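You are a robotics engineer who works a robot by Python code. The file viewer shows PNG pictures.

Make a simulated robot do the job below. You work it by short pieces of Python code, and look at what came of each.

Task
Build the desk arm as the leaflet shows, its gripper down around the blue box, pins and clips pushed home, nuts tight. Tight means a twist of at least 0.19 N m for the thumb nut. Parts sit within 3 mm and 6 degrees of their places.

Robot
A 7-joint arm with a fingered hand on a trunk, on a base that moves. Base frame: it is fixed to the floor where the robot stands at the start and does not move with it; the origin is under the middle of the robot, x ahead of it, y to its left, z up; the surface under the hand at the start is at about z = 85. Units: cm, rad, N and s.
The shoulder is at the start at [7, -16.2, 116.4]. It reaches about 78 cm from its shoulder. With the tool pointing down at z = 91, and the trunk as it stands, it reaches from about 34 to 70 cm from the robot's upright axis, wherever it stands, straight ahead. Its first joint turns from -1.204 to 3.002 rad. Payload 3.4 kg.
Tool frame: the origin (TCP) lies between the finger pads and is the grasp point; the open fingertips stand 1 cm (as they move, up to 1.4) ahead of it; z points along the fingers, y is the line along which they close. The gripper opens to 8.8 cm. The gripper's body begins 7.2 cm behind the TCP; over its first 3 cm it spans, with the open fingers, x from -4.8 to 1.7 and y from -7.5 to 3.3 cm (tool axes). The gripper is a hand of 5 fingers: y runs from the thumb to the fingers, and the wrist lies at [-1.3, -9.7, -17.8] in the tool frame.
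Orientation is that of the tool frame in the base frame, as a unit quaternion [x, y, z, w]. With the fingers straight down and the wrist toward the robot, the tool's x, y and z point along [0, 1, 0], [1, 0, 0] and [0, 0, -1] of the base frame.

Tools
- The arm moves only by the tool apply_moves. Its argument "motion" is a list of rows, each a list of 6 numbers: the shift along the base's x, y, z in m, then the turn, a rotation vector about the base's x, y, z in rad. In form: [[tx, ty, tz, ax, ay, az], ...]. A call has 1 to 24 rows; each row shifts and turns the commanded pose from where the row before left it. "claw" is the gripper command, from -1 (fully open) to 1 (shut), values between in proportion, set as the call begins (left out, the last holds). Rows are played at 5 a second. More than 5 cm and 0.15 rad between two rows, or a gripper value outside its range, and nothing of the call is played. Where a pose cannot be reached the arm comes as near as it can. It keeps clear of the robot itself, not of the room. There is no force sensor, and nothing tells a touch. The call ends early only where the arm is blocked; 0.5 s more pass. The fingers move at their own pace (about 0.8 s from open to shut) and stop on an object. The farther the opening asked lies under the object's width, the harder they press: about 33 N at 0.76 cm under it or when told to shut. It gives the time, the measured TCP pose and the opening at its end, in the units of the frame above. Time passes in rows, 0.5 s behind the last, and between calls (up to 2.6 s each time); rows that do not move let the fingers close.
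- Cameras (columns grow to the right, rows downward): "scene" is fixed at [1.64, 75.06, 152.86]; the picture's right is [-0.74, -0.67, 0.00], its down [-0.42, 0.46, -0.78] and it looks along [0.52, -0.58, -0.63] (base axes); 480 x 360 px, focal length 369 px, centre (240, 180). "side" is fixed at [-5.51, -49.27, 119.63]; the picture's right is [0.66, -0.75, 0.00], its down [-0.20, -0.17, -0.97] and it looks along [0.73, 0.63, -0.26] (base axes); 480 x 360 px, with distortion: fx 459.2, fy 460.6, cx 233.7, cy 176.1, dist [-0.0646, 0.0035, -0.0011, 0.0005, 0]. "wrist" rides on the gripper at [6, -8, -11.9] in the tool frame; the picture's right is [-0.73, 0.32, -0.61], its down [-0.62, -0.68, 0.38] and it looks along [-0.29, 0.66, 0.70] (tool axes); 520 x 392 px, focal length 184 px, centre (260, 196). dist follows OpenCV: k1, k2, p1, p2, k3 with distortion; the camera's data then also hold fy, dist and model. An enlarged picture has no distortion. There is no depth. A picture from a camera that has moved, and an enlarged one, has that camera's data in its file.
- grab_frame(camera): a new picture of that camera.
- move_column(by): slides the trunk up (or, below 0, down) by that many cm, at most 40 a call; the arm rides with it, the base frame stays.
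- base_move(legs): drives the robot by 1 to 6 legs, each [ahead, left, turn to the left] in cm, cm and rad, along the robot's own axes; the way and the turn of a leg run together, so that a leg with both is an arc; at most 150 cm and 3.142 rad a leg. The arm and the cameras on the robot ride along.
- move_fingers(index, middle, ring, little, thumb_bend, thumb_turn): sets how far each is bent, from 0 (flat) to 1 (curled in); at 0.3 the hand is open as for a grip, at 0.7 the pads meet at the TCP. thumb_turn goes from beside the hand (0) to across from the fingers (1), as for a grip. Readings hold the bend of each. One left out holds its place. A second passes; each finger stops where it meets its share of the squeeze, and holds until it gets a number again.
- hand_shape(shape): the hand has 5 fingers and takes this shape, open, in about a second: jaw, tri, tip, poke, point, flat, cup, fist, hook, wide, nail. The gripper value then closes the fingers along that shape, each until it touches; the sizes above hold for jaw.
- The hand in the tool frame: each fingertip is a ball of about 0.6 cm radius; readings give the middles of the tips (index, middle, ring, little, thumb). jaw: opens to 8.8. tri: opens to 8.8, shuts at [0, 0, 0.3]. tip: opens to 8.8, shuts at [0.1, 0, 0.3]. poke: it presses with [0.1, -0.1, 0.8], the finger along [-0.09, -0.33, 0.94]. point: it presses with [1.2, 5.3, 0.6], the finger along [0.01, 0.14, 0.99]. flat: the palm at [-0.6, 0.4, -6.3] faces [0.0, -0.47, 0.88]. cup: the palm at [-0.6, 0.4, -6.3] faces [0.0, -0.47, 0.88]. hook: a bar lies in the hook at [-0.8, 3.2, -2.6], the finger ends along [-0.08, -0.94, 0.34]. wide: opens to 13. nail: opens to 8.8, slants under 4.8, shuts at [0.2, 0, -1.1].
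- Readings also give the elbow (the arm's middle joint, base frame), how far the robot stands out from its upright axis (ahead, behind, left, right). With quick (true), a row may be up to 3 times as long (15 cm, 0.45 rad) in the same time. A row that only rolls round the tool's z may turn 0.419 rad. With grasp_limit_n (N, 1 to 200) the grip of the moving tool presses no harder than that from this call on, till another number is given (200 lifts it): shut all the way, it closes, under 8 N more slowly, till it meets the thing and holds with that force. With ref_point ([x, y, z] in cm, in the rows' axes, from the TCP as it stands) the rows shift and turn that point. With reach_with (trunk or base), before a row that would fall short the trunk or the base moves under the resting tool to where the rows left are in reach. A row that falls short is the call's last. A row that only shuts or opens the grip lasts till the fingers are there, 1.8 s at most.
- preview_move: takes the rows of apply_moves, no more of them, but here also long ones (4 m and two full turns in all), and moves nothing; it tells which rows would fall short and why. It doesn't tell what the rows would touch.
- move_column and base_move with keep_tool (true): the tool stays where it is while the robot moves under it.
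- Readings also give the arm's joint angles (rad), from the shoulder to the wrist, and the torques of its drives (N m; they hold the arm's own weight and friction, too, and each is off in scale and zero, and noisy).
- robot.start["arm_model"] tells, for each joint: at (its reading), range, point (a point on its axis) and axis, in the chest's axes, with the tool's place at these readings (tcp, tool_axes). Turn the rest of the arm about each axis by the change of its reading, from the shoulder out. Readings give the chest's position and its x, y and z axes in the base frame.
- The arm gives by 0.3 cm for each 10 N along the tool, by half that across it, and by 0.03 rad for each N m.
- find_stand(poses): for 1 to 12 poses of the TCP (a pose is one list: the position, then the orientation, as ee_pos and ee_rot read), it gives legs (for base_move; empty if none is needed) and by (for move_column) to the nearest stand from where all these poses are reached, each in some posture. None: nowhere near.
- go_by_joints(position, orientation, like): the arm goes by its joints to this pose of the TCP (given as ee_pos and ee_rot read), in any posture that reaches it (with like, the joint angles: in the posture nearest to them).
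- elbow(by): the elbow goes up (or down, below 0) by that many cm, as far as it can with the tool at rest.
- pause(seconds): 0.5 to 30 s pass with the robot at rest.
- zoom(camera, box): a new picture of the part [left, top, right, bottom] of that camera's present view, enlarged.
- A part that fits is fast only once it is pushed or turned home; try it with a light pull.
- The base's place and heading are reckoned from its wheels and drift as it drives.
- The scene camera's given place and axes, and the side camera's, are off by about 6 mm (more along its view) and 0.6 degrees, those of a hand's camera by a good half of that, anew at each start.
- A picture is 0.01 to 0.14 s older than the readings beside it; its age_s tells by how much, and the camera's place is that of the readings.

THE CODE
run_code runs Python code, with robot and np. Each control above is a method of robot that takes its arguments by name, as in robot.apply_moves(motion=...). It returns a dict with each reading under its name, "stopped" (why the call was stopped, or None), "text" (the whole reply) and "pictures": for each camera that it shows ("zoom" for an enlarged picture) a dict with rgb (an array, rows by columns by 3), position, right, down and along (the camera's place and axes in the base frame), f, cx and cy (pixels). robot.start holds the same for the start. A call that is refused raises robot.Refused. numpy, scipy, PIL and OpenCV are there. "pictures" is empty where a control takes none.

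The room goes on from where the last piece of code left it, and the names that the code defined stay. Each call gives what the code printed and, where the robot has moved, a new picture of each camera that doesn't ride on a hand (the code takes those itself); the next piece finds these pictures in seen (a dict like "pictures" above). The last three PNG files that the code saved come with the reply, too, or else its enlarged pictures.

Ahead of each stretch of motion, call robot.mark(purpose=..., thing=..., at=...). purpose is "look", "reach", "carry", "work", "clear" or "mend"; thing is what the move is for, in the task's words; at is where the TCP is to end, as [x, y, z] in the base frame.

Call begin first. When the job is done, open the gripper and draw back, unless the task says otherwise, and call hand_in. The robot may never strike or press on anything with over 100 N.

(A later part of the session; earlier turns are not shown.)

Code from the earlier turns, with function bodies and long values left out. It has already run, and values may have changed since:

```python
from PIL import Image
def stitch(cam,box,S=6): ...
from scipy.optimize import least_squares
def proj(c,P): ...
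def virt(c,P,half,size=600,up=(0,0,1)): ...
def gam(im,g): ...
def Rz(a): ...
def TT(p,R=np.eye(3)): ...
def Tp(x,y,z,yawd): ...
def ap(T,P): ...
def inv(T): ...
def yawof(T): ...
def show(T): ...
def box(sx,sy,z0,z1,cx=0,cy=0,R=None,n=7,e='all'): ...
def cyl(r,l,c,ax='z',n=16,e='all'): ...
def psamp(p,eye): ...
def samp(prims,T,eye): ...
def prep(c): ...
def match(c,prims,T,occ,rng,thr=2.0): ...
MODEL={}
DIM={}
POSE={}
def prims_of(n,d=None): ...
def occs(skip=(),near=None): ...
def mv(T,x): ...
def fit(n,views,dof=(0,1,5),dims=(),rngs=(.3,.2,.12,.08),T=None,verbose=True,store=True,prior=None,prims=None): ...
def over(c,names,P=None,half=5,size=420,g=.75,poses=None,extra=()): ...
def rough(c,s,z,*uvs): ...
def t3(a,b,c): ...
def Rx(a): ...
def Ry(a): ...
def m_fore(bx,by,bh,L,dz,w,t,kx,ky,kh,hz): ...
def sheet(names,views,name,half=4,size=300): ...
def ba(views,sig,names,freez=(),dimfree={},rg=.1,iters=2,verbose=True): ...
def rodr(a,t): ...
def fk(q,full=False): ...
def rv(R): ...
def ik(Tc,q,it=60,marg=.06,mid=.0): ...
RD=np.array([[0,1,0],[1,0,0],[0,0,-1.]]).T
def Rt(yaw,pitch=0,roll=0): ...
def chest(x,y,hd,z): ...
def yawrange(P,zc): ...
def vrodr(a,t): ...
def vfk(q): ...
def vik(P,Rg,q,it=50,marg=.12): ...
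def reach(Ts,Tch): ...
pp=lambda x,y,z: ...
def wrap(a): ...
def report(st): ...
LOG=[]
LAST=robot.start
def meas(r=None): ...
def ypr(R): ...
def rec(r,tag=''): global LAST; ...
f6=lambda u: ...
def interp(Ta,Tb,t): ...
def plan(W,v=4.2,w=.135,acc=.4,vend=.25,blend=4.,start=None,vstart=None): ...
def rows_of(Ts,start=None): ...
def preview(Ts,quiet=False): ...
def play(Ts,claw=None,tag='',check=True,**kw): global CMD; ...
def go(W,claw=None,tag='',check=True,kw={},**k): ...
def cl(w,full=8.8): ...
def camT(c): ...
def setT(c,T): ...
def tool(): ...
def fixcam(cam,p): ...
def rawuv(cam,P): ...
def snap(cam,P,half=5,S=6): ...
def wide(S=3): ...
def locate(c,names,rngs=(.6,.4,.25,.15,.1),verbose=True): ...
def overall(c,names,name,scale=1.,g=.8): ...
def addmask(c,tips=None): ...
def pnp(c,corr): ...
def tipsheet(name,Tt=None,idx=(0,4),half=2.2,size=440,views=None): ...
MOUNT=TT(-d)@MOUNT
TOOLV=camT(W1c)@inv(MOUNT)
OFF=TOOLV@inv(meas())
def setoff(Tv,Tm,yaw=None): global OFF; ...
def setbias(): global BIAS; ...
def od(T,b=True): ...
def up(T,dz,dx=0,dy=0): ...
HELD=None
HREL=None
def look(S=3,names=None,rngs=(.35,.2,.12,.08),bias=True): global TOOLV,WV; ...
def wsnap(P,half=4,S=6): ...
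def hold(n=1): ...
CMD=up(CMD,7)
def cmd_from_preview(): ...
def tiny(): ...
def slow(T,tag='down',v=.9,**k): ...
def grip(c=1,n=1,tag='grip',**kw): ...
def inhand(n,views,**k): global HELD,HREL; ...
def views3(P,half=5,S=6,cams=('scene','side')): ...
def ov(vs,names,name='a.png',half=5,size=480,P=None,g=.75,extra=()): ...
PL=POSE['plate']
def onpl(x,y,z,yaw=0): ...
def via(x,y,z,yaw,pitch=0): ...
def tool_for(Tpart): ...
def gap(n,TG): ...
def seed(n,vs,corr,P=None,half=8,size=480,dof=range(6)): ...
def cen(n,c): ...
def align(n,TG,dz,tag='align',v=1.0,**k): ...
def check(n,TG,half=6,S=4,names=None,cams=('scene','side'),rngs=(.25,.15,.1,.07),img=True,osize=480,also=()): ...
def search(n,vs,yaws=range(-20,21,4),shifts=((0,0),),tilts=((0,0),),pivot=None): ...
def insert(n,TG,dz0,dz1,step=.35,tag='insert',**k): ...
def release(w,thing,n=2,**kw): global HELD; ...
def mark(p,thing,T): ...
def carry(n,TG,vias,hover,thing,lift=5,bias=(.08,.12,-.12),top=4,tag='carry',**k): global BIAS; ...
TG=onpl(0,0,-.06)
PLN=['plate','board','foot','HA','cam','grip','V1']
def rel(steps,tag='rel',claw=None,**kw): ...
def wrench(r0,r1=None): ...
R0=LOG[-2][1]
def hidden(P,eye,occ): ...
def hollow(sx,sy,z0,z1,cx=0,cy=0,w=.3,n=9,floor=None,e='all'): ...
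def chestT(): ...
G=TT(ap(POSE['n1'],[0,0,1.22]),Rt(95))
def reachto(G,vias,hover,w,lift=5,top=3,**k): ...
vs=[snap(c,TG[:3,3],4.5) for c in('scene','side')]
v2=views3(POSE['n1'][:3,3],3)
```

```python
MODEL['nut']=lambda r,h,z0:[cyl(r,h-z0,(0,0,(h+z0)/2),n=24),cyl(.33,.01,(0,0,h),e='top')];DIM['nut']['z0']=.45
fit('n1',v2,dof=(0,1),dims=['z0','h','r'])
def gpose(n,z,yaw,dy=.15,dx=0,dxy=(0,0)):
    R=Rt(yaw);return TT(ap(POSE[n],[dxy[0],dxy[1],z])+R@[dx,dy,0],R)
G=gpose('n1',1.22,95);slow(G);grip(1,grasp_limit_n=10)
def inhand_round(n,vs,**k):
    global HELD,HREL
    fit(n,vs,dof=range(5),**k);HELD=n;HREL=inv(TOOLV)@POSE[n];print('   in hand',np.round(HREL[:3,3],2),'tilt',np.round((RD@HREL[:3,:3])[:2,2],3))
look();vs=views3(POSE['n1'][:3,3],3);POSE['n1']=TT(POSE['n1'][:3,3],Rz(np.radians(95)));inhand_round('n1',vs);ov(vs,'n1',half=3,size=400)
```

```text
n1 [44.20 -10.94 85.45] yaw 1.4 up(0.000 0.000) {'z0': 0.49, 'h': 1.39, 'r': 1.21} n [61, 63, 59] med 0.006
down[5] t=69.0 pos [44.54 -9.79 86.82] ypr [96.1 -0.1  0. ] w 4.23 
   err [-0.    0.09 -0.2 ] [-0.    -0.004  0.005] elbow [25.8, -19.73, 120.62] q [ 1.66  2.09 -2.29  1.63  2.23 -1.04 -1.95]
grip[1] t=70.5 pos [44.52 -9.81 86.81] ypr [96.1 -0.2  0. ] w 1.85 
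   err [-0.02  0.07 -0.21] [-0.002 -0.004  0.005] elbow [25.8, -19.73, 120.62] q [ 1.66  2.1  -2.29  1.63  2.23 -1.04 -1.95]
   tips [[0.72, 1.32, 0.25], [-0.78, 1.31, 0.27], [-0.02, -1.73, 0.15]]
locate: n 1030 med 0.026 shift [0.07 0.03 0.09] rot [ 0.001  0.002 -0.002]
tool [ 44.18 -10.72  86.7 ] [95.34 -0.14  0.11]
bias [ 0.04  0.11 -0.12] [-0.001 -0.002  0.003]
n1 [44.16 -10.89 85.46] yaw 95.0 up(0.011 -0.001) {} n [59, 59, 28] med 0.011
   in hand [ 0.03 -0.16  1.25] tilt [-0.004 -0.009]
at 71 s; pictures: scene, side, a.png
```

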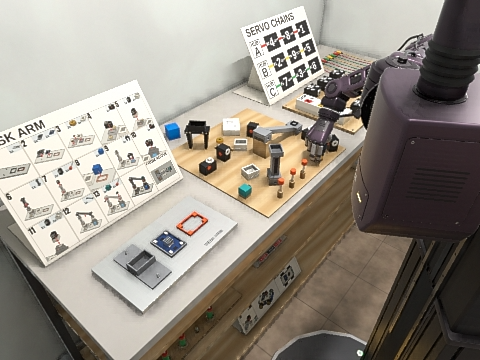

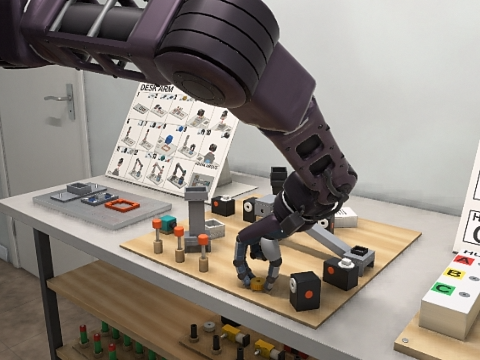

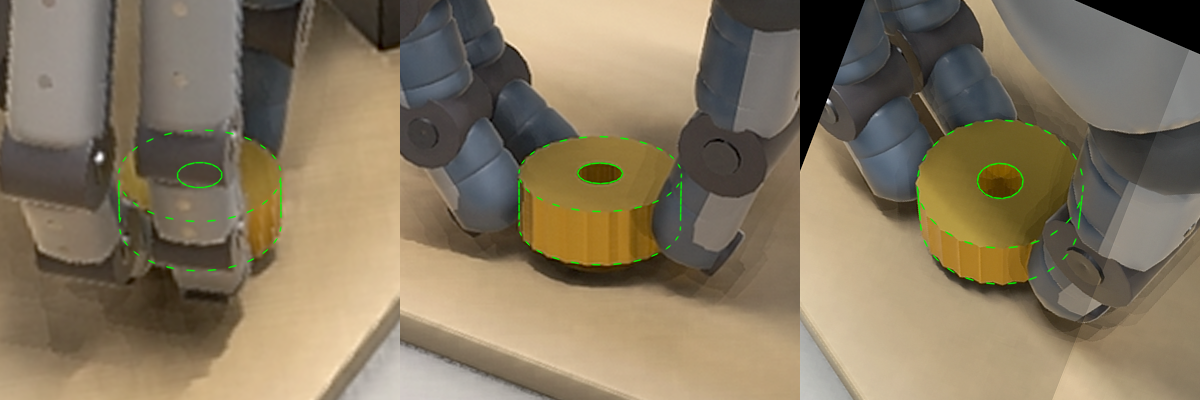

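```python
def nutT(sx,yaw,dz=0): return TT(ap(PL,[sx,8.12,.54+dz]),Rz(np.radians(yaw)))
TG=nutT(-5.2,150)
carry('n1',TG,[(48,-5,101,100),(55,14,103,115),(50,38,99,138)],1.45,'thumb nut')
PLN=['plate','board','foot','pcb','HA','cam','grip','V1','br1','upper','p1','p2']
def checkr(n,TG,half=3,names=None,img=True,also=()):
    look(names=names);vs=views3(POSE[n][:3,3]+[0,0,.5],half,6);inhand_round(n,vs,rngs=(.25,.15,.1,.07))
    d=POSE[n][:3,3]-TG[:3,3];print('   off target (plate axes)',np.round(PL[:3,:3].T@d,3),'axis',np.round(POSE[n][:3,2],3),[LAST['fingertips'][i] for i in(0,1,4)])
    ov(vs,[n]+list(also),half=half,size=420) if img else tiny();return vs
vs=checkr('n1',TG,names=PLN,also=['plate'])
```

```text
hover [45.83 50.52 89.56] [150.3  -0.2  -0.5]
carry[23] t=76.1 pos [45.57 51.49 89.68] ypr [150.9  -0.1  -0.8] w 1.58 
   err [ 0.09  0.13 -0.2 ] [ 0.005  0.001 -0.001] elbow [48.69, 22.77, 113.53] q [ 1.24  0.25 -1.57  1.09  1.97 -1.16 -1.39]
locate: n 243 med 0.012 shift [0.15 0.24 0.05] rot [-0.003  0.003 -0.003]
tool [45.98 50.73 89.52] [150.15   0.    -0.52]
bias [ 0.23  0.34 -0.17] [ 0.002  0.004 -0.003]
n1 [46.04 50.61 88.28] yaw 149.8 up(-0.015 0.017) {} n [46, 58, 26] med 0.019
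   in hand [ 0.09 -0.12  1.23] tilt [ 0.021 -0.016]
   off target (plate axes) [0.092 0.177 1.415] axis [-0.015  0.017  1.   ] [[0.76, 1.3, 0.28], [-0.73, 1.32, 0.37], [0.0, -1.64, 0.17]]
at 76 s; pictures: scene, side, a.png
```

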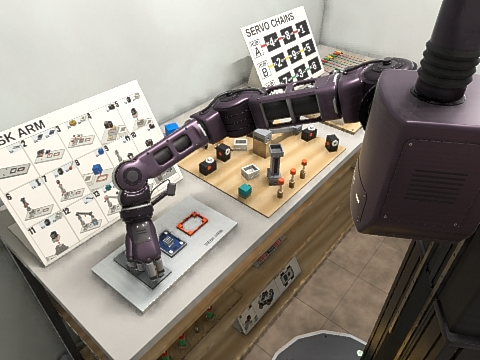

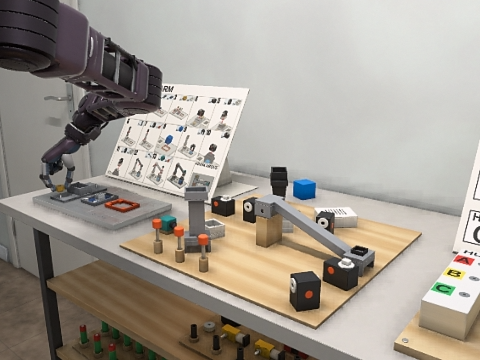

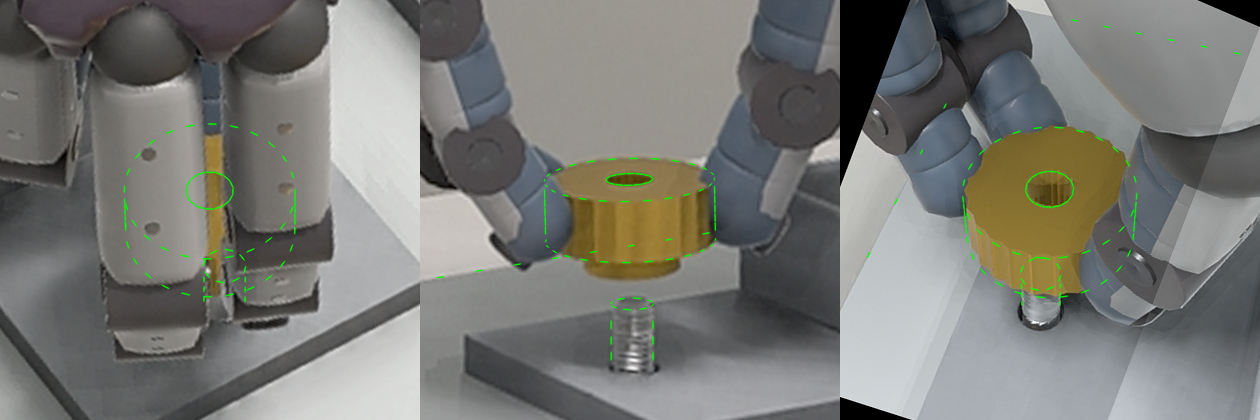

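```python
R0=LAST
insert('n1',TG,1.25,.6,step=.22);print('force',wrench(R0))
vs=checkr('n1',TG,names=PLN,also=['plate'])
```

```text
insert[4] t=77.2 pos [45.57 51.29 88.88] ypr [151.3   1.1  -0.9] w 1.66 
   err [ 0.15  0.13 -0.19] [0.    0.001 0.003] elbow [48.47, 22.84, 113.21] q [ 1.22  0.25 -1.56  1.08  1.97 -1.16 -1.43]
force [ 1.  -0.8  1. ]
locate: n 215 med 0.010 shift [-0.04  0.17  0.11] rot [-0.001  0.    -0.002]
tool [45.82 50.49 88.78] [150.61   1.05  -0.83]
bias [ 0.13  0.3  -0.09] [-0.001  0.002  0.002]
n1 [45.90 50.46 87.53] yaw 150.3 up(0.006 -0.005) {} n [36, 56, 22] med 0.012
   in hand [ 0.01 -0.11  1.25] tilt [ 0.01  -0.013]
   off target (plate axes) [-0.062  0.037  0.658] axis [ 0.006 -0.005  1.   ] [[0.66, 1.29, 0.29], [-0.77, 1.22, 0.29], [-0.01, -1.65, 0.21]]
at 77 s; pictures: scene, side, a.png
```

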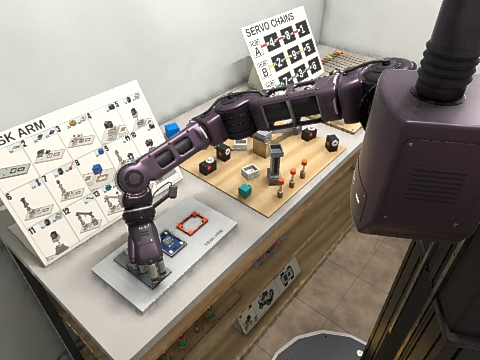

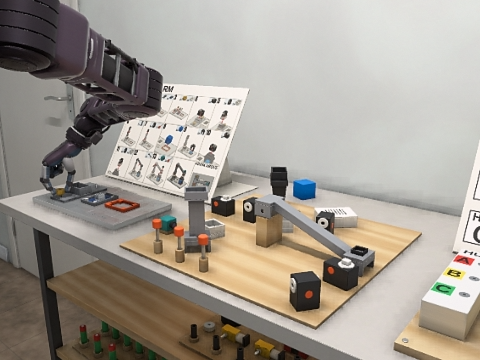

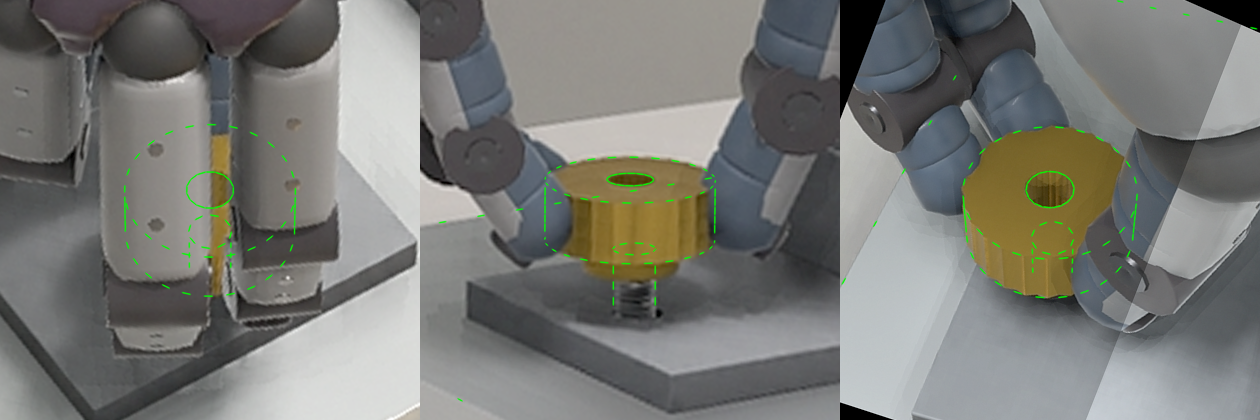

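```python
insert('n1',TG,.45,.1,step=.2);print('force',wrench(R0))
vs=checkr('n1',TG,names=PLN,also=['plate'])
```

```text
insert[3] t=78.1 pos [45.49 51.28 88.57] ypr [150.9   0.6  -0.8] w 1.65 
   err [0.01 0.15 0.06] [-0.     0.002  0.001] elbow [48.23, 22.52, 113.13] q [ 1.22  0.25 -1.56  1.07  1.96 -1.15 -1.42]
force [ 1.6 -0.4  6. ]
locate: n 211 med 0.010 shift [0.09 0.15 0.02] rot [-0.     0.001 -0.003]
tool [45.86 50.47 88.4 ] [150.15   0.64  -0.72]
bias [0.12 0.3  0.08] [-0.001  0.003 -0.002]
n1 [45.97 50.40 87.26] yaw 149.8 up(-0.001 0.011) {} n [47, 59, 18] med 0.014
   in hand [ 0.02 -0.14  1.14] tilt [ 0.017 -0.022]
   off target (plate axes) [ 0.007 -0.026  0.389] axis [-0.001  0.011  1.   ] [[0.76, 1.23, 0.37], [-0.77, 1.22, 0.29], [-0.01, -1.65, 0.21]]
at 78 s; pictures: scene, side, a.png
```

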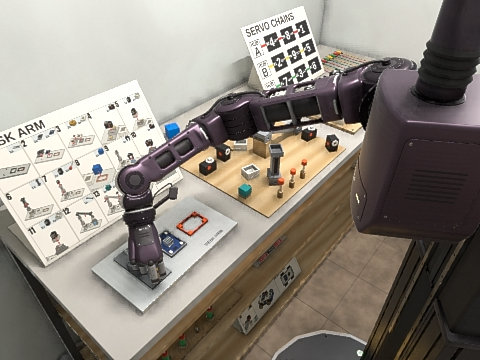

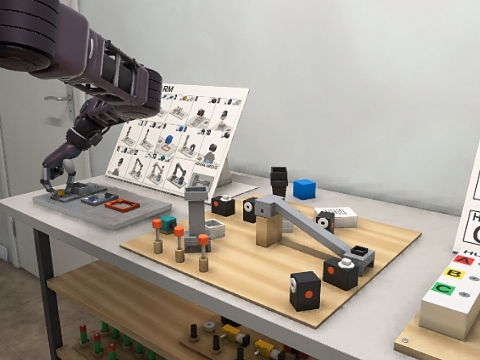

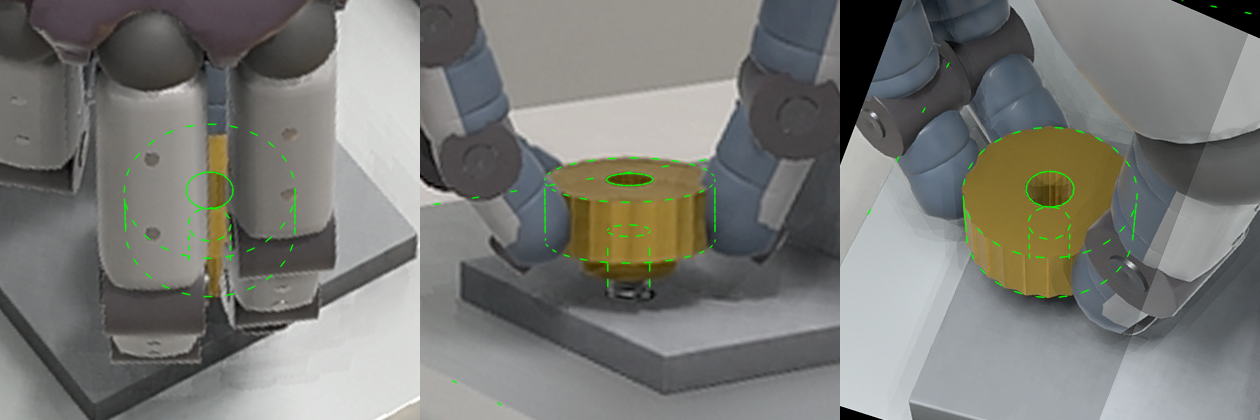

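```python
def nutpose(sx,yaw,dz,bias):
    R=Rt(yaw);P=ap(PL,[sx,8.12,.54+dz+1.24])+R@[-.02,.14,0]-np.array(bias)
    return inv(OFF)@TT(P,R)
def biasat(sx,y): return np.array([np.interp(y,[0,150],[.1,.12]),np.interp(y,[0,150],[.15,.3]),-.1])
def arc(sx,y0,y1,z0,z1,step=9.):
    n=int(np.ceil(abs(y1-y0)/step))+1;pr=np.minimum(1,np.minimum(.5+.5*np.arange(n),.4+.4*np.arange(n)[::-1]));t=np.cumsum(pr)/pr.sum()
    return [nutpose(sx,y0+(y1-y0)*u,z0+(z1-z0)*u,biasat(sx,y0+(y1-y0)*u)) for u in t]
def nutz(n,sx,img=True):
    look(names=PLN,bias=False);POSE[n]=TT(np.r_[ap(PL,[sx,8.12,0])[:2],POSE[n][2,3]],np.eye(3));vs=views3(POSE[n][:3,3]+[0,0,.5],3,6);fit(n,vs,dof=range(5),rngs=(.2,.12,.08,.06))
    print('   nut off',np.round(PL[:3,:3].T@(POSE[n][:3,3]-ap(PL,[sx,8.12,.54])),3),'in hand',np.round((inv(TOOLV)@POSE[n])[:3,3],2),[LAST['fingertips'][i] for i in(0,1,4)],'torques',LAST['joint torques'])
    ov(vs,n,half=3,size=420) if img else tiny();return vs
robot.mark(purpose='work',thing='thumb nut',at=list(map(float,nutpose(-5.2,0,.2,(0,0,0))[:3,3])))
Ts=arc(-5.2,150,0,.22,.12,step=8.2);print(len(Ts));play(Ts,tag='turn')
HELD=None;vs=nutz('n1',-5.2)
```

```text
20
turn[20] t=82.3 pos [45.71 51.22 88.42] ypr [ 0.8  0.4 -0.1] w 1.76 
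   err [-0.02 -0.   -0.1 ] [-0.001 -0.007  0.003] elbow [46.05, 30.14, 120.3] q [ 1.52 -0.02 -2.14  1.54  0.99 -1.43  2.35]
locate: n 174 med 0.032 shift [ 0.27 -0.05  0.51] rot [ 0.013  0.018 -0.006]
tool [46.01 50.32 88.52] [-0.14 -0.6   0.68]
n1 [45.93 50.42 87.21] yaw -0.0 up(0.009 0.008) {} n [44, 57, 11] med 0.015
   nut off [-0.03  -0.001  0.346] in hand [ 0.09 -0.06  1.31] [[0.76, 1.23, 0.37], [-0.86, 1.26, 0.31], [-0.01, -1.65, 0.21]] torques [12.92, -0.21, 3.78, -1.27, -0.53, -0.22, 0.14]
at 82 s; pictures: scene, side, a.png
```

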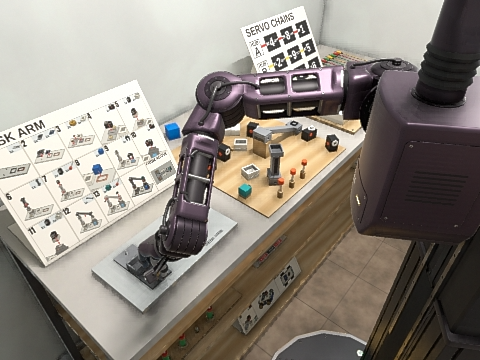

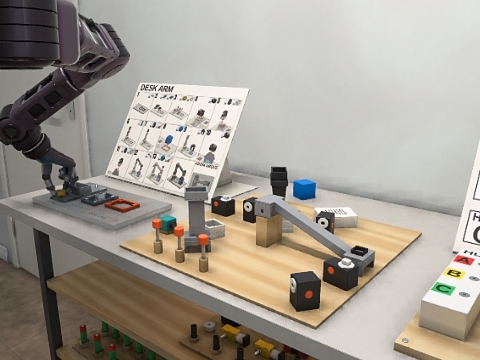

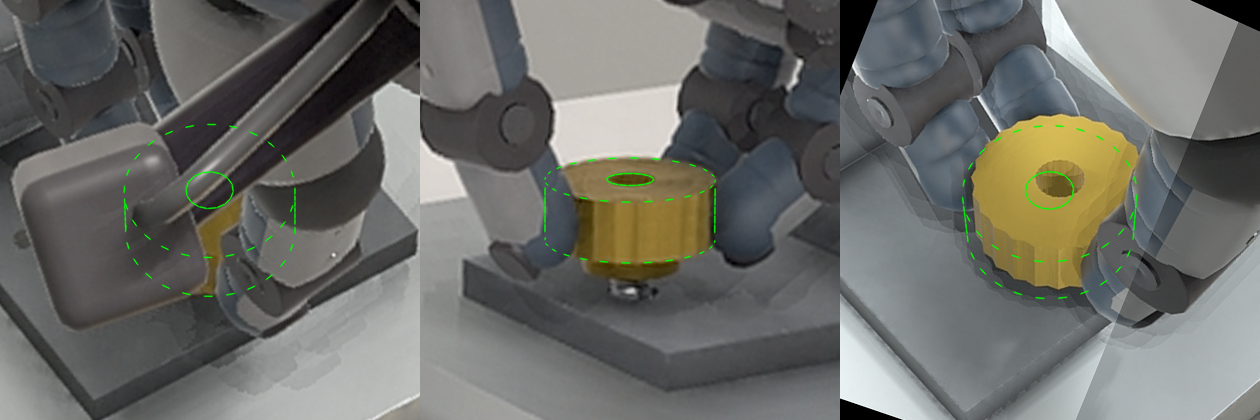

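```python
PAIRS=[]
T_est=OFF@meas();T_est[:3,3]+=[.13,.1,.06]
w=setT(WV,T_est@MOUNT);w=locate(w,['plate'],rngs=(.2,.12,.08));TOOLV=camT(w)@inv(MOUNT);print(np.round(TOOLV[:3,3],2),ypr(TOOLV[:3,:3]))
fit('foot',[w,snap('scene',POSE['foot'][:3,3],7),snap('side',POSE['foot'][:3,3],7)],dof=range(6),rngs=(.2,.12,.08));gap('foot',onpl(0,8.12,-.06,180))
overall(w,['plate','foot','pcb','n1'],'a.png',.6)
for y in (-10,-20): print(y,preview(arc(-5.2,0,y,.12,.12),True))
for y in (160,170,180): print(y,preview(arc(-5.2,0,y,.12,.12),True))
```

```text
locate: n 95 med 0.029 shift [ 0.19 -0.19  0.5 ] rot [0.014 0.019 0.002]
[46.08 50.35 88.55] [ 0.294 -0.696  0.743]
foot [51.18 50.81 86.26] yaw -175.3 up(-0.001 -0.004) {} n [77, 145, 162] med 0.017
   off target: xyz [-0.028  0.001 -0.01 ] rot deg [-0.24  0.07  0.48]
-10 True
-20 True
160 True
170 True
180 True
at 82 s; pictures: scene, side, a.png
```

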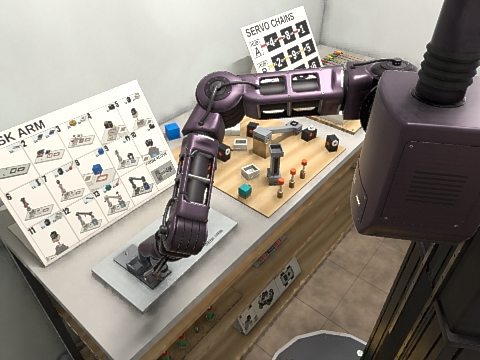

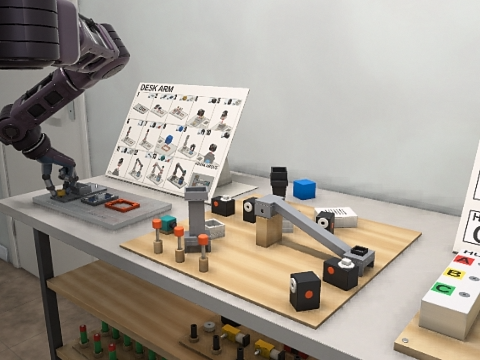

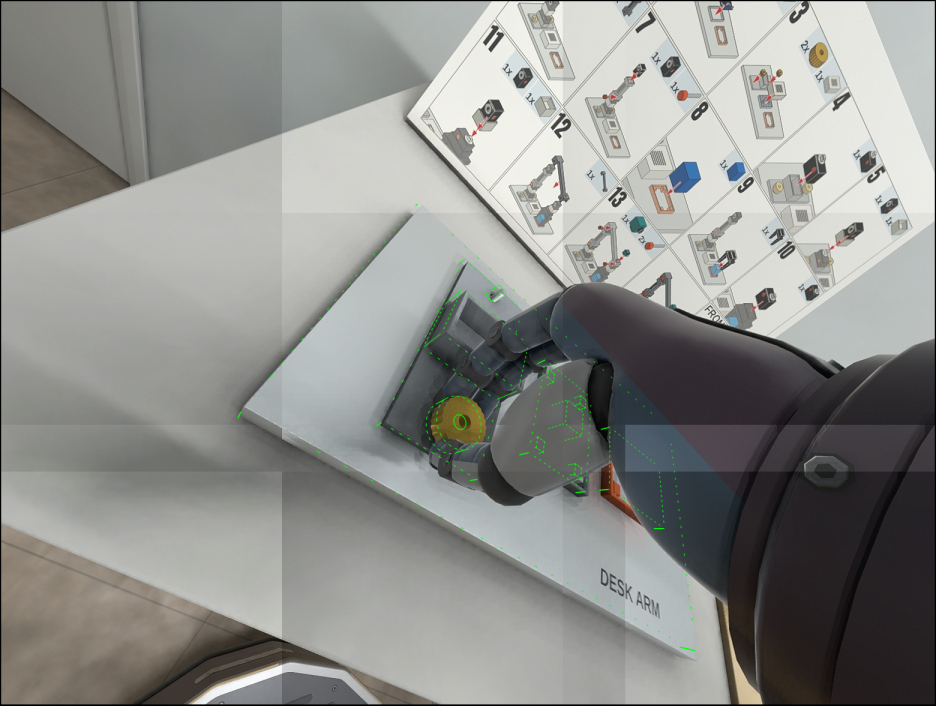

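```python
c0=np.array([52,20,0.]);OFF=TT(c0+[.11,.08,.06],Rz(-.001))@TT(-c0)@OFF
DB=(-.01,.05,-.18)
def biasat(sx,y): return np.array([-.02,np.interp(y,[0,150],[.07,.22]),-.16])
def locate2(c,names,rngs=(.25,.15,.1,.07),sp=.13,sr=.003):
    T0=camT(c)@inv(MOUNT);x=np.zeros(6)
    for rg in rngs:
        v=setT(c,mv(T0,x)@MOUNT)
        M={n:match(v,prims_of(n),POSE[n],occs((n,)),rg,thr=3) for n in names};M={n:m for n,m in M.items() if len(m[0])>4}
        Ps={n:samp(prims_of(n),POSE[n],v['position'])[0][m[0]] for n,m in M.items()};fs=max(.02,rg/4)
        def e(x):
            v=setT(c,mv(T0,x)@MOUNT);return np.concatenate([((proj(v,Ps[n])-m[1])*m[2]).sum(1)/m[3] for n,m in M.items()])
        def f(x):
            r=e(x)/fs;return np.r_[np.sign(r)*np.sqrt(np.log1p(r*r))*.5,x[:3]/sp,x[3:]/sr]
        x=least_squares(f,x,x_scale=[1,1,1,.02,.02,.02]).x
    r=e(x);print('locate: n',len(r),'med %.3f'%np.median(abs(r)),'d',np.round(x[:3],2),np.round(x[3:],3));return setT(c,mv(T0,x)@MOUNT)
def look(S=3,names=None,bias=True,**k):
    global TOOLV,WV
    w=addmask(fixcam('wrist',stitch('wrist',[0,0,330,392-392/S*.11],S)))
    if HELD: POSE[HELD]=tool()@HREL
    WV=locate2(w,[n for n in (names or POSE) if n not in('blk',HELD)],**k);TOOLV=camT(WV)@inv(MOUNT);PAIRS.append((TOOLV.copy(),meas(),CMD.copy()))
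    if HELD: POSE[HELD]=TOOLV@HREL
    print('tool',np.round(TOOLV[:3,3],2),np.round(ypr(TOOLV[:3,:3]),2),end=' ')
    if bias: setbias()
    else: print()
    return WV
look(names=PLN,bias=False)
def regrip(sx,y0,y1,z0,z1,lift=1.5,w=3.5):
    n=int(np.ceil(abs(y1-y0)/14.))+2;pr=np.minimum(1,np.minimum(.3+.35*np.arange(n),.3+.3*np.arange(n)[::-1]));t=np.cumsum(pr)/pr.sum();Ts=[CMD.copy(),nutpose(sx,y0,z0+lift*.6,biasat(sx,y0))]
    for u in t: y=y0+(y1-y0)*u;Ts.append(nutpose(sx,y,z1+lift,biasat(sx,y)))
    Ts+=[nutpose(sx,y1,z1+lift*k,biasat(sx,y1)) for k in(.55,.2,0)]
    return play(Ts,claw=cl(w),tag='back')
def turn(sx,y0,y1,z0,z1,F=10,step=10.): return play(hold(3)+arc(sx,y0,y1,z0,z1,step),claw=1,tag='turn',grasp_limit_n=F)
regrip(-5.2,0,165,.15,.33)
vs=nutz('n1',-5.2)
```

```text
locate: n 153 med 0.034 d [ 0.01 -0.05 -0.08] [ 0.002 -0.001 -0.001]
tool [46.13 50.28 88.2 ] [0.07 0.44 0.05] 
back[19] t=87.8 pos [45.53 51.29 88.45] ypr [165.8   0.4  -0.2] w 3.57 
   err [ 0.09  0.15 -0.28] [0.005 0.006 0.002] elbow [46.95, 27.99, 117.72] q [ 1.44  0.07 -2.1   0.86 -0.58  1.17  1.27]
locate: n 227 med 0.013 d [-0.04  0.04  0.03] [-0.001 -0.001 -0.001]
tool [45.9  50.45 88.34] [165.01   0.37  -0.13] 
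n1 [45.95 50.38 87.22] yaw 0.0 up(-0.000 0.011) {} n [43, 63, 56] med 0.014
   nut off [-0.014 -0.042  0.355] in hand [ 0.06 -0.07  1.12] [[0.68, 2.34, 0.3], [-0.78, 2.48, 0.29], [0.01, -2.36, 0.21]] torques [16.03, 0.03, 3.11, -1.28, 0.38, 0.04, 0.07]
at 88 s; pictures: scene, side, a.png
```

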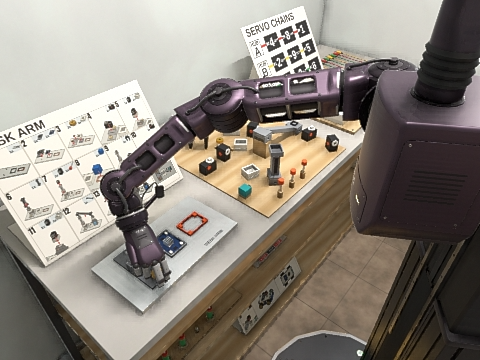

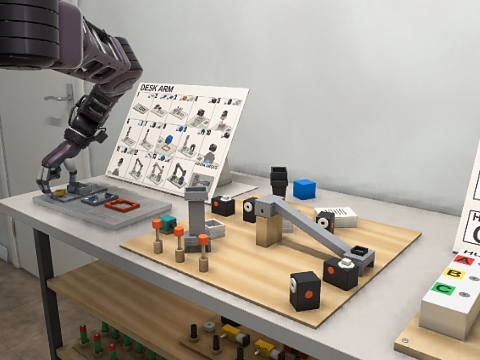

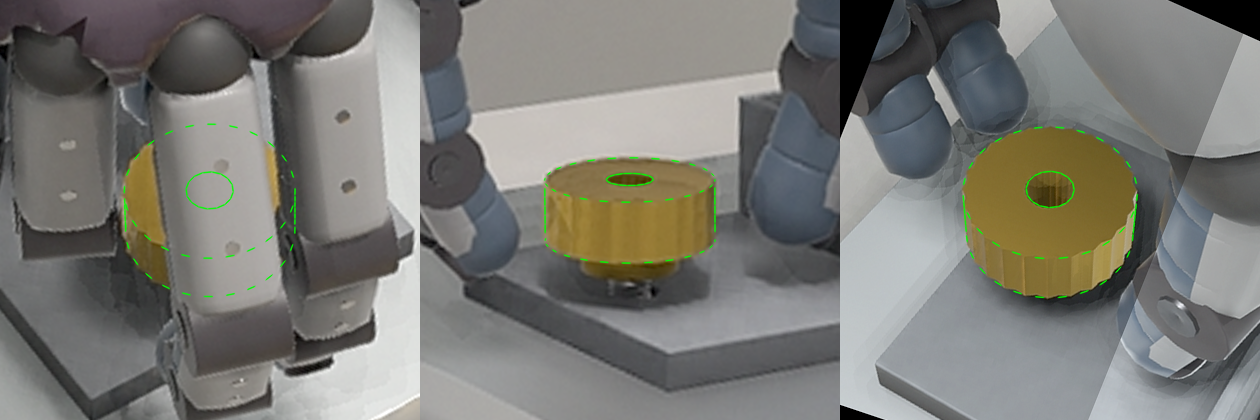

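```python
turn(-5.2,165,-5,.33,.2,step=9.5)
vs=nutz('n1',-5.2)
```

```text
turn[22] t=93.7 pos [45.7  51.04 88.34] ypr [-4.5  0.3 -0.2] w 1.68 
   err [-0.01 -0.16 -0.26] [-0.004 -0.004 -0.003] elbow [45.2, 30.95, 121.31] q [ 1.54 -0.06 -2.18  1.5   1.08 -1.42  2.42]
locate: n 226 med 0.013 d [-0.04  0.16  0.  ] [0.003 0.    0.001]
tool [46.06 50.32 88.21] [-5.08  0.23 -0.08] 
n1 [45.95 50.41 87.17] yaw -0.0 up(0.009 0.007) {} n [44, 53, 18] med 0.010
   nut off [-0.01  -0.013  0.304] in hand [ 0.08 -0.12  1.04] [[0.71, 1.31, 0.24], [-0.8, 1.11, 0.32], [0.09, -1.57, 0.17]] torques [13.1, -1.77, 3.81, -0.43, -0.25, 0.28, 0.06]
at 94 s; pictures: scene, side, a.png
```

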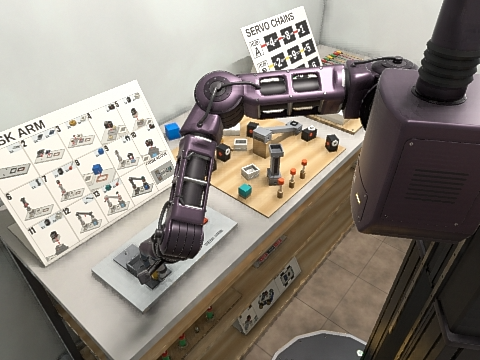

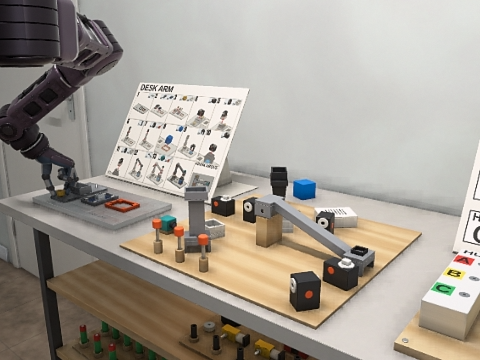

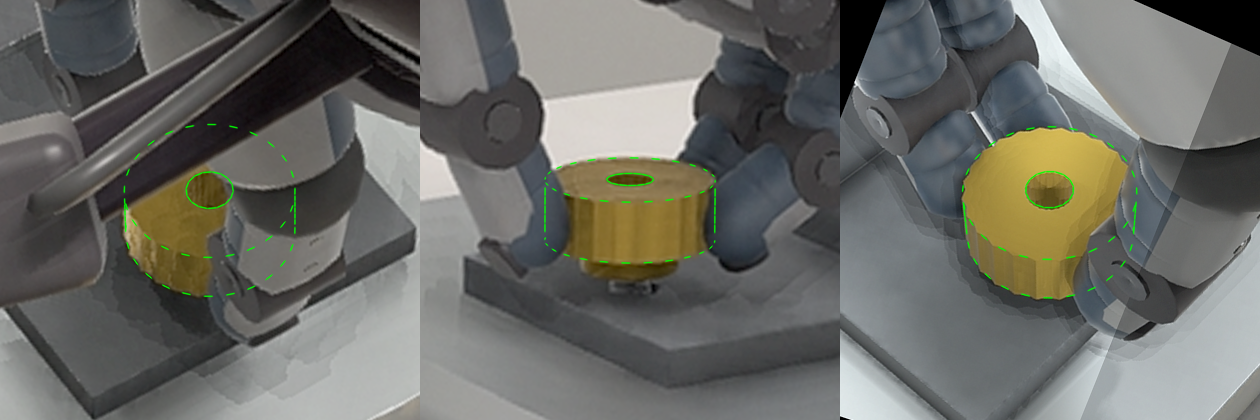

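```python
def quickz(n,sx):
    c=snap('side',POSE[n][:3,3]+[0,0,.5],3);POSE[n]=TT(np.r_[ap(PL,[sx,8.12,0])[:2],POSE[n][2,3]-.03],np.eye(3));fit(n,[c],dof=(2,),rngs=(.12,.08,.06),verbose=False)
    z=POSE[n][2,3]-ap(PL,[0,0,.54])[2];print('   nut height %.3f'%z,LAST['joint torques'][4:],[LAST['fingertips'][i] for i in(0,1,4)]);return z,c
z=.304;ims=[]
for i in range(4):
    regrip(-5.2,-5,165,z-.05,z+.08);turn(-5.2,165,-5,z+.08,z+.03,step=9.5);z2,c=quickz('n1',-5.2);ims.append(over(c,'n1',half=2.5,size=300))
    if z-z2<.02: z=z2;break
    z=z2
Image.fromarray(np.hstack(ims)).save('a.png')
```

```text
back[20] t=99.5 pos [45.57 51.32 88.5 ] ypr [165.8   0.3  -0.2] w 3.49 
   err [ 0.13  0.18 -0.29] [0.005 0.004 0.002] elbow [46.84, 28.52, 118.74] q [ 1.47  0.05 -2.18  0.86 -0.5   1.15  1.24]
turn[22] t=105.4 pos [45.53 51.41 88.57] ypr [-4.1  0.2 -0.2] w 1.53 
   err [-0.18  0.21 -0.17] [-0.003 -0.003  0.003] elbow [45.35, 31.28, 121.05] q [ 1.54 -0.06 -2.17  1.5   1.07 -1.43  2.41]
   nut height 0.244 [-1.02, -0.31, 0.12] [[0.76, 1.28, 0.34], [-0.75, 1.34, 0.35], [-0.09, -1.62, 0.21]]
back[20] t=111.2 pos [45.39 51.19 88.36] ypr [165.8   0.1  -0.4] w 3.46 
   err [-0.05  0.05 -0.37] [0.007 0.001 0.002] elbow [46.88, 28.08, 118.22] q [ 1.45  0.06 -2.13  0.87 -0.55  1.16  1.25]
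turn[22] t=116.9 pos [45.78 51.2  88.39] ypr [-4.1 -0.1 -0.2] w 1.47 
   err [ 0.07 -0.   -0.29] [-0.004  0.002  0.003] elbow [45.14, 31.18, 120.91] q [ 1.56 -0.06 -2.18  1.51  1.09 -1.41  2.41]
   nut height 0.199 [-0.77, 0.02, 0.09] [[0.68, 1.2, 0.35], [-0.7, 1.2, 0.29], [-0.13, -1.72, 0.29]]
back[20] t=122.5 pos [45.43 51.27 88.62] ypr [166.2   0.2   0. ] w 3.49 
   err [-0.01  0.13 -0.06] [0.    0.003 0.009] elbow [47.08, 27.99, 118.03] q [ 1.44  0.06 -2.12  0.86 -0.57  1.17  1.26]
turn[22] t=128.3 pos [45.8  51.26 88.43] ypr [-3.8 -0.2 -0.3] w 1.62 
   err [ 0.09  0.06 -0.2 ] [-0.006  0.003  0.009] elbow [45.18, 31.06, 121.33] q [ 1.57 -0.06 -2.19  1.52  1.1  -1.4   2.41]
   nut height 0.150 [-0.36, -0.39, 0.03] [[0.79, 1.04, 0.36], [-0.78, 1.22, 0.28], [-0.03, -1.74, 0.24]]
back[20] t=134.1 pos [45.58 51.23 88.42] ypr [166.    0.3  -0.2] w 3.49 
   err [ 0.14  0.09 -0.21] [0.005 0.004 0.006] elbow [46.83, 27.93, 117.92] q [ 1.46  0.07 -2.13  0.87 -0.56  1.16  1.26]
turn[22] t=139.9 pos [45.84 51.4  88.57] ypr [-3.8 -0.2 -0.2] w 1.58 
   err [ 0.13  0.2  -0.01] [-0.003  0.003  0.009] elbow [45.12, 31.5, 121.03] q [ 1.57 -0.06 -2.18  1.51  1.1  -1.41  2.41]
   nut height 0.105 [-0.86, -0.33, 0.16] [[0.69, 1.16, 0.33], [-0.84, 1.17, 0.48], [-0.08, -1.7, 0.27]]
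at 140 s; pictures: scene, side, a.png
```

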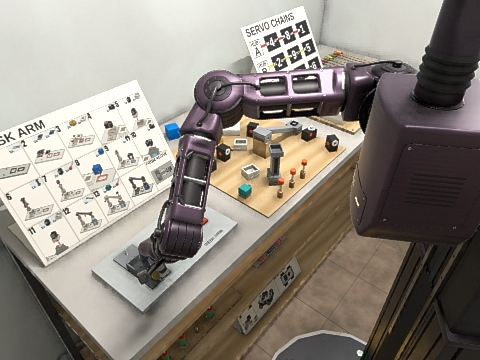

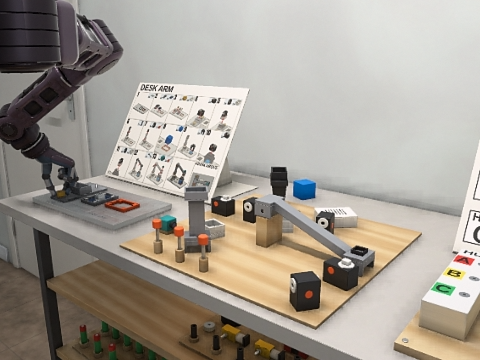

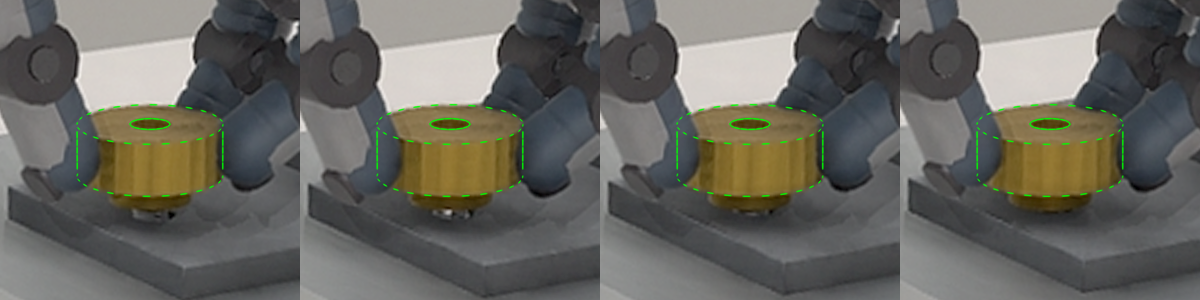

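```python
FREE=[l[1] for l in LOG if l[0].startswith('turn')]
def twist(refs,r1=None):
    r1=r1 or LAST;q=np.array(r1['joint angles']);T,ax,pt=fk(q,True);Rc=np.array(r1['chest axes']).T
    J=np.c_[np.cross(ax,T[:3,3]-pt)/100,ax];dt=np.array(r1['joint torques'])-np.mean([r['joint torques'] for r in refs],0);w=1/np.array([.5,.5,.4,.3,.1,.1,.04])
    Aa=np.vstack([J*w[:,None],np.diag([.05,.05,.05,8,8,.5])]);x=np.linalg.lstsq(Aa,np.r_[-dt*w,np.zeros(6)],rcond=None)[0];return np.round(Rc@x[:3],1),np.round(Rc@x[3:],2)
for r in FREE[1:]: print(twist(FREE[1:],r))
ims=[]
for i in range(2):
    regrip(-5.2,-5,165,z-.05,z+.08);turn(-5.2,165,-5,z+.08,z+.03,F=16,step=9.5);z2,c=quickz('n1',-5.2);ims.append(over(c,'n1',half=2.5,size=400));print('   wrench',twist(FREE[1:]))
    if z-z2<.03: z=z2;break
    z=z2
Image.fromarray(np.hstack(ims)).save('a.png')
```

```text
(array([1.8, 0. , 2.8]), array([-0.01,  0.02, -0.  ]))
(array([-1.3, -0.3, -1.2]), array([-0.04,  0.02, -0.05]))
(array([ 0.6, -1. , -0.1]), array([ 0.02,  0.03, -0.02]))
(array([-0.3,  2. , -0.2]), array([-0.  , -0.08, -0.  ]))
(array([-0.7, -0.6, -1.4]), array([0.04, 0.01, 0.08]))
back[20] t=145.7 pos [45.57 51.01 88.55] ypr [166.    0.2  -0.1] w 3.57 
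   err [ 0.13 -0.13 -0.04] [0.003 0.002 0.006] elbow [47.33, 27.54, 117.99] q [ 1.47  0.08 -2.12  0.9  -0.57  1.17  1.27]
turn[22] t=151.6 pos [45.74 51.45 88.42] ypr [-4.   0.2 -0.1] w 1.37 
   err [ 0.03  0.25 -0.12] [-0.002 -0.004  0.006] elbow [45.33, 31.41, 121.23] q [ 1.56 -0.06 -2.17  1.52  1.09 -1.42  2.41]
   nut height 0.068 [0.0, -1.49, -0.03] [[0.7, 1.12, 0.29], [-0.83, 1.32, 0.42], [-0.1, -1.59, 0.25]]
   wrench (array([-2. ,  7. , -1.4]), array([-0.  , -0.02,  0.06]))
back[20] t=157.5 pos [45.48 51.34 88.47] ypr [166.2   0.4  -0.3] w 3.58 
   err [ 0.04  0.2  -0.08] [0.006 0.005 0.009] elbow [47.22, 27.75, 118.15] q [ 1.46  0.07 -2.12  0.88 -0.56  1.17  1.26]
turn[22] t=163.3 pos [45.77 51.36 88.58] ypr [-3.6 -0.3 -0.2] w 1.54 
   err [0.06 0.16 0.08] [-0.003  0.006  0.012] elbow [44.87, 31.28, 121.12] q [ 1.59 -0.06 -2.19  1.53  1.12 -1.4   2.41]
   nut height 0.018 [-0.39, -0.21, 0.06] [[0.77, 1.05, 0.27], [-0.7, 1.24, 0.32], [-0.06, -1.74, 0.18]]
   wrench (array([ 0.3,  1.2, -0.4]), array([-0.  , -0.08,  0.01]))
at 163 s; pictures: scene, side, a.png
```

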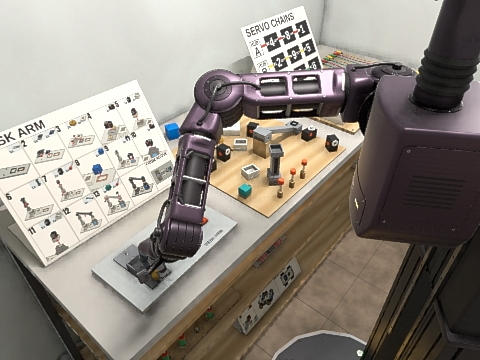

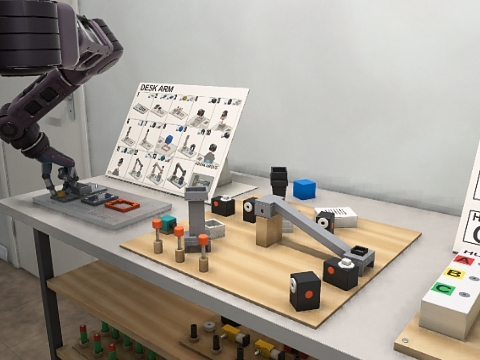

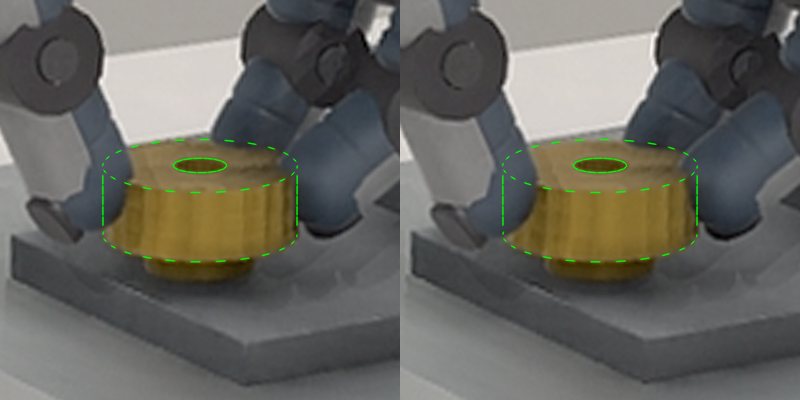

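```python
regrip(-5.2,-5,130,z-.05,z-.03)
print(LAST['joint torques'])
ims=[]
def nutview(n): 
    w=addmask(snap('wrist',POSE[n][:3,3]+[0,0,1],2.2));return w
y=130
for i,y1 in enumerate((60,30,0)):
    if i==0: turn(-5.2,y,y1,z-.03,z-.05,F=20,step=8)
    else: play(arc(-5.2,y,y1,z-.05,z-.05,6.),tag='tight')
    y=y1;z2,c=quickz('n1',-5.2);w=nutview('n1');ims.append(np.vstack([over(c,'n1',half=2.5,size=400),gam(virt(w,POSE['n1'][:3,3]+[0,0,1],2.2,400)['rgb'],.75)]));print(LAST['joint torques'])
    if LAST['joint torques'][6]>.36: break
Image.fromarray(np.hstack(ims)).save('a.png')
```

```text
back[17] t=168.6 pos [45.59 51.42 88.45] ypr [131.2   0.2  -0.1] w 3.52 
   err [0.09 0.2  0.06] [0.004 0.001 0.009] elbow [49.74, 24.58, 122.37] q [ 1.63  0.2  -2.33  1.31 -0.37  0.54  1.7 ]
[14.56, -0.5, 3.78, -1.71, 0.39, -0.04, 0.02]
turn[13] t=172.4 pos [45.6  51.38 88.35] ypr [61.  -0.1 -0. ] w 1.45 
   err [-0.06  0.09 -0.02] [-0.002  0.001  0.006] elbow [49.75, 24.36, 123.79] q [ 1.67  0.2  -2.32  1.77  0.61 -0.72  1.74]
   nut height -0.001 [-0.52, 0.26, 0.12] [[0.85, 1.2, 0.27], [-0.74, 1.16, 0.3], [0.05, -1.65, 0.21]]
[14.68, -0.66, 4.89, -0.46, -0.52, 0.26, 0.12]
tight[6] t=173.9 pos [45.78 51.36 88.43] ypr [31.4 -0.1 -0.1] w 1.39 
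   err [0.08 0.1  0.06] [-0.002  0.001  0.013] elbow [48.94, 25.02, 118.88] q [ 1.49  0.18 -2.06  1.74  0.71 -1.24  1.93]
   nut height -0.004 [-0.85, -0.19, 0.13] [[0.64, 1.1, 0.32], [-0.65, 1.05, 0.44], [0.05, -1.65, 0.21]]
[13.98, -0.76, 4.84, -0.49, -0.85, -0.19, 0.13]
tight[6] t=175.5 pos [45.74 51.16 88.34] ypr [ 1.5 -0.2 -0.1] w 1.49 
   err [ 0.03 -0.05 -0.03] [-0.001  0.004  0.013] elbow [45.97, 30.23, 120.63] q [ 1.55 -0.02 -2.15  1.56  1.02 -1.4   2.35]
   nut height -0.018 [-0.75, -0.04, 0.11] [[0.84, 1.25, 0.29], [-0.78, 1.08, 0.36], [0.05, -1.65, 0.21]]
[14.39, -0.63, 4.76, -0.59, -0.75, -0.04, 0.11]
at 176 s; pictures: scene, side, a.png
```

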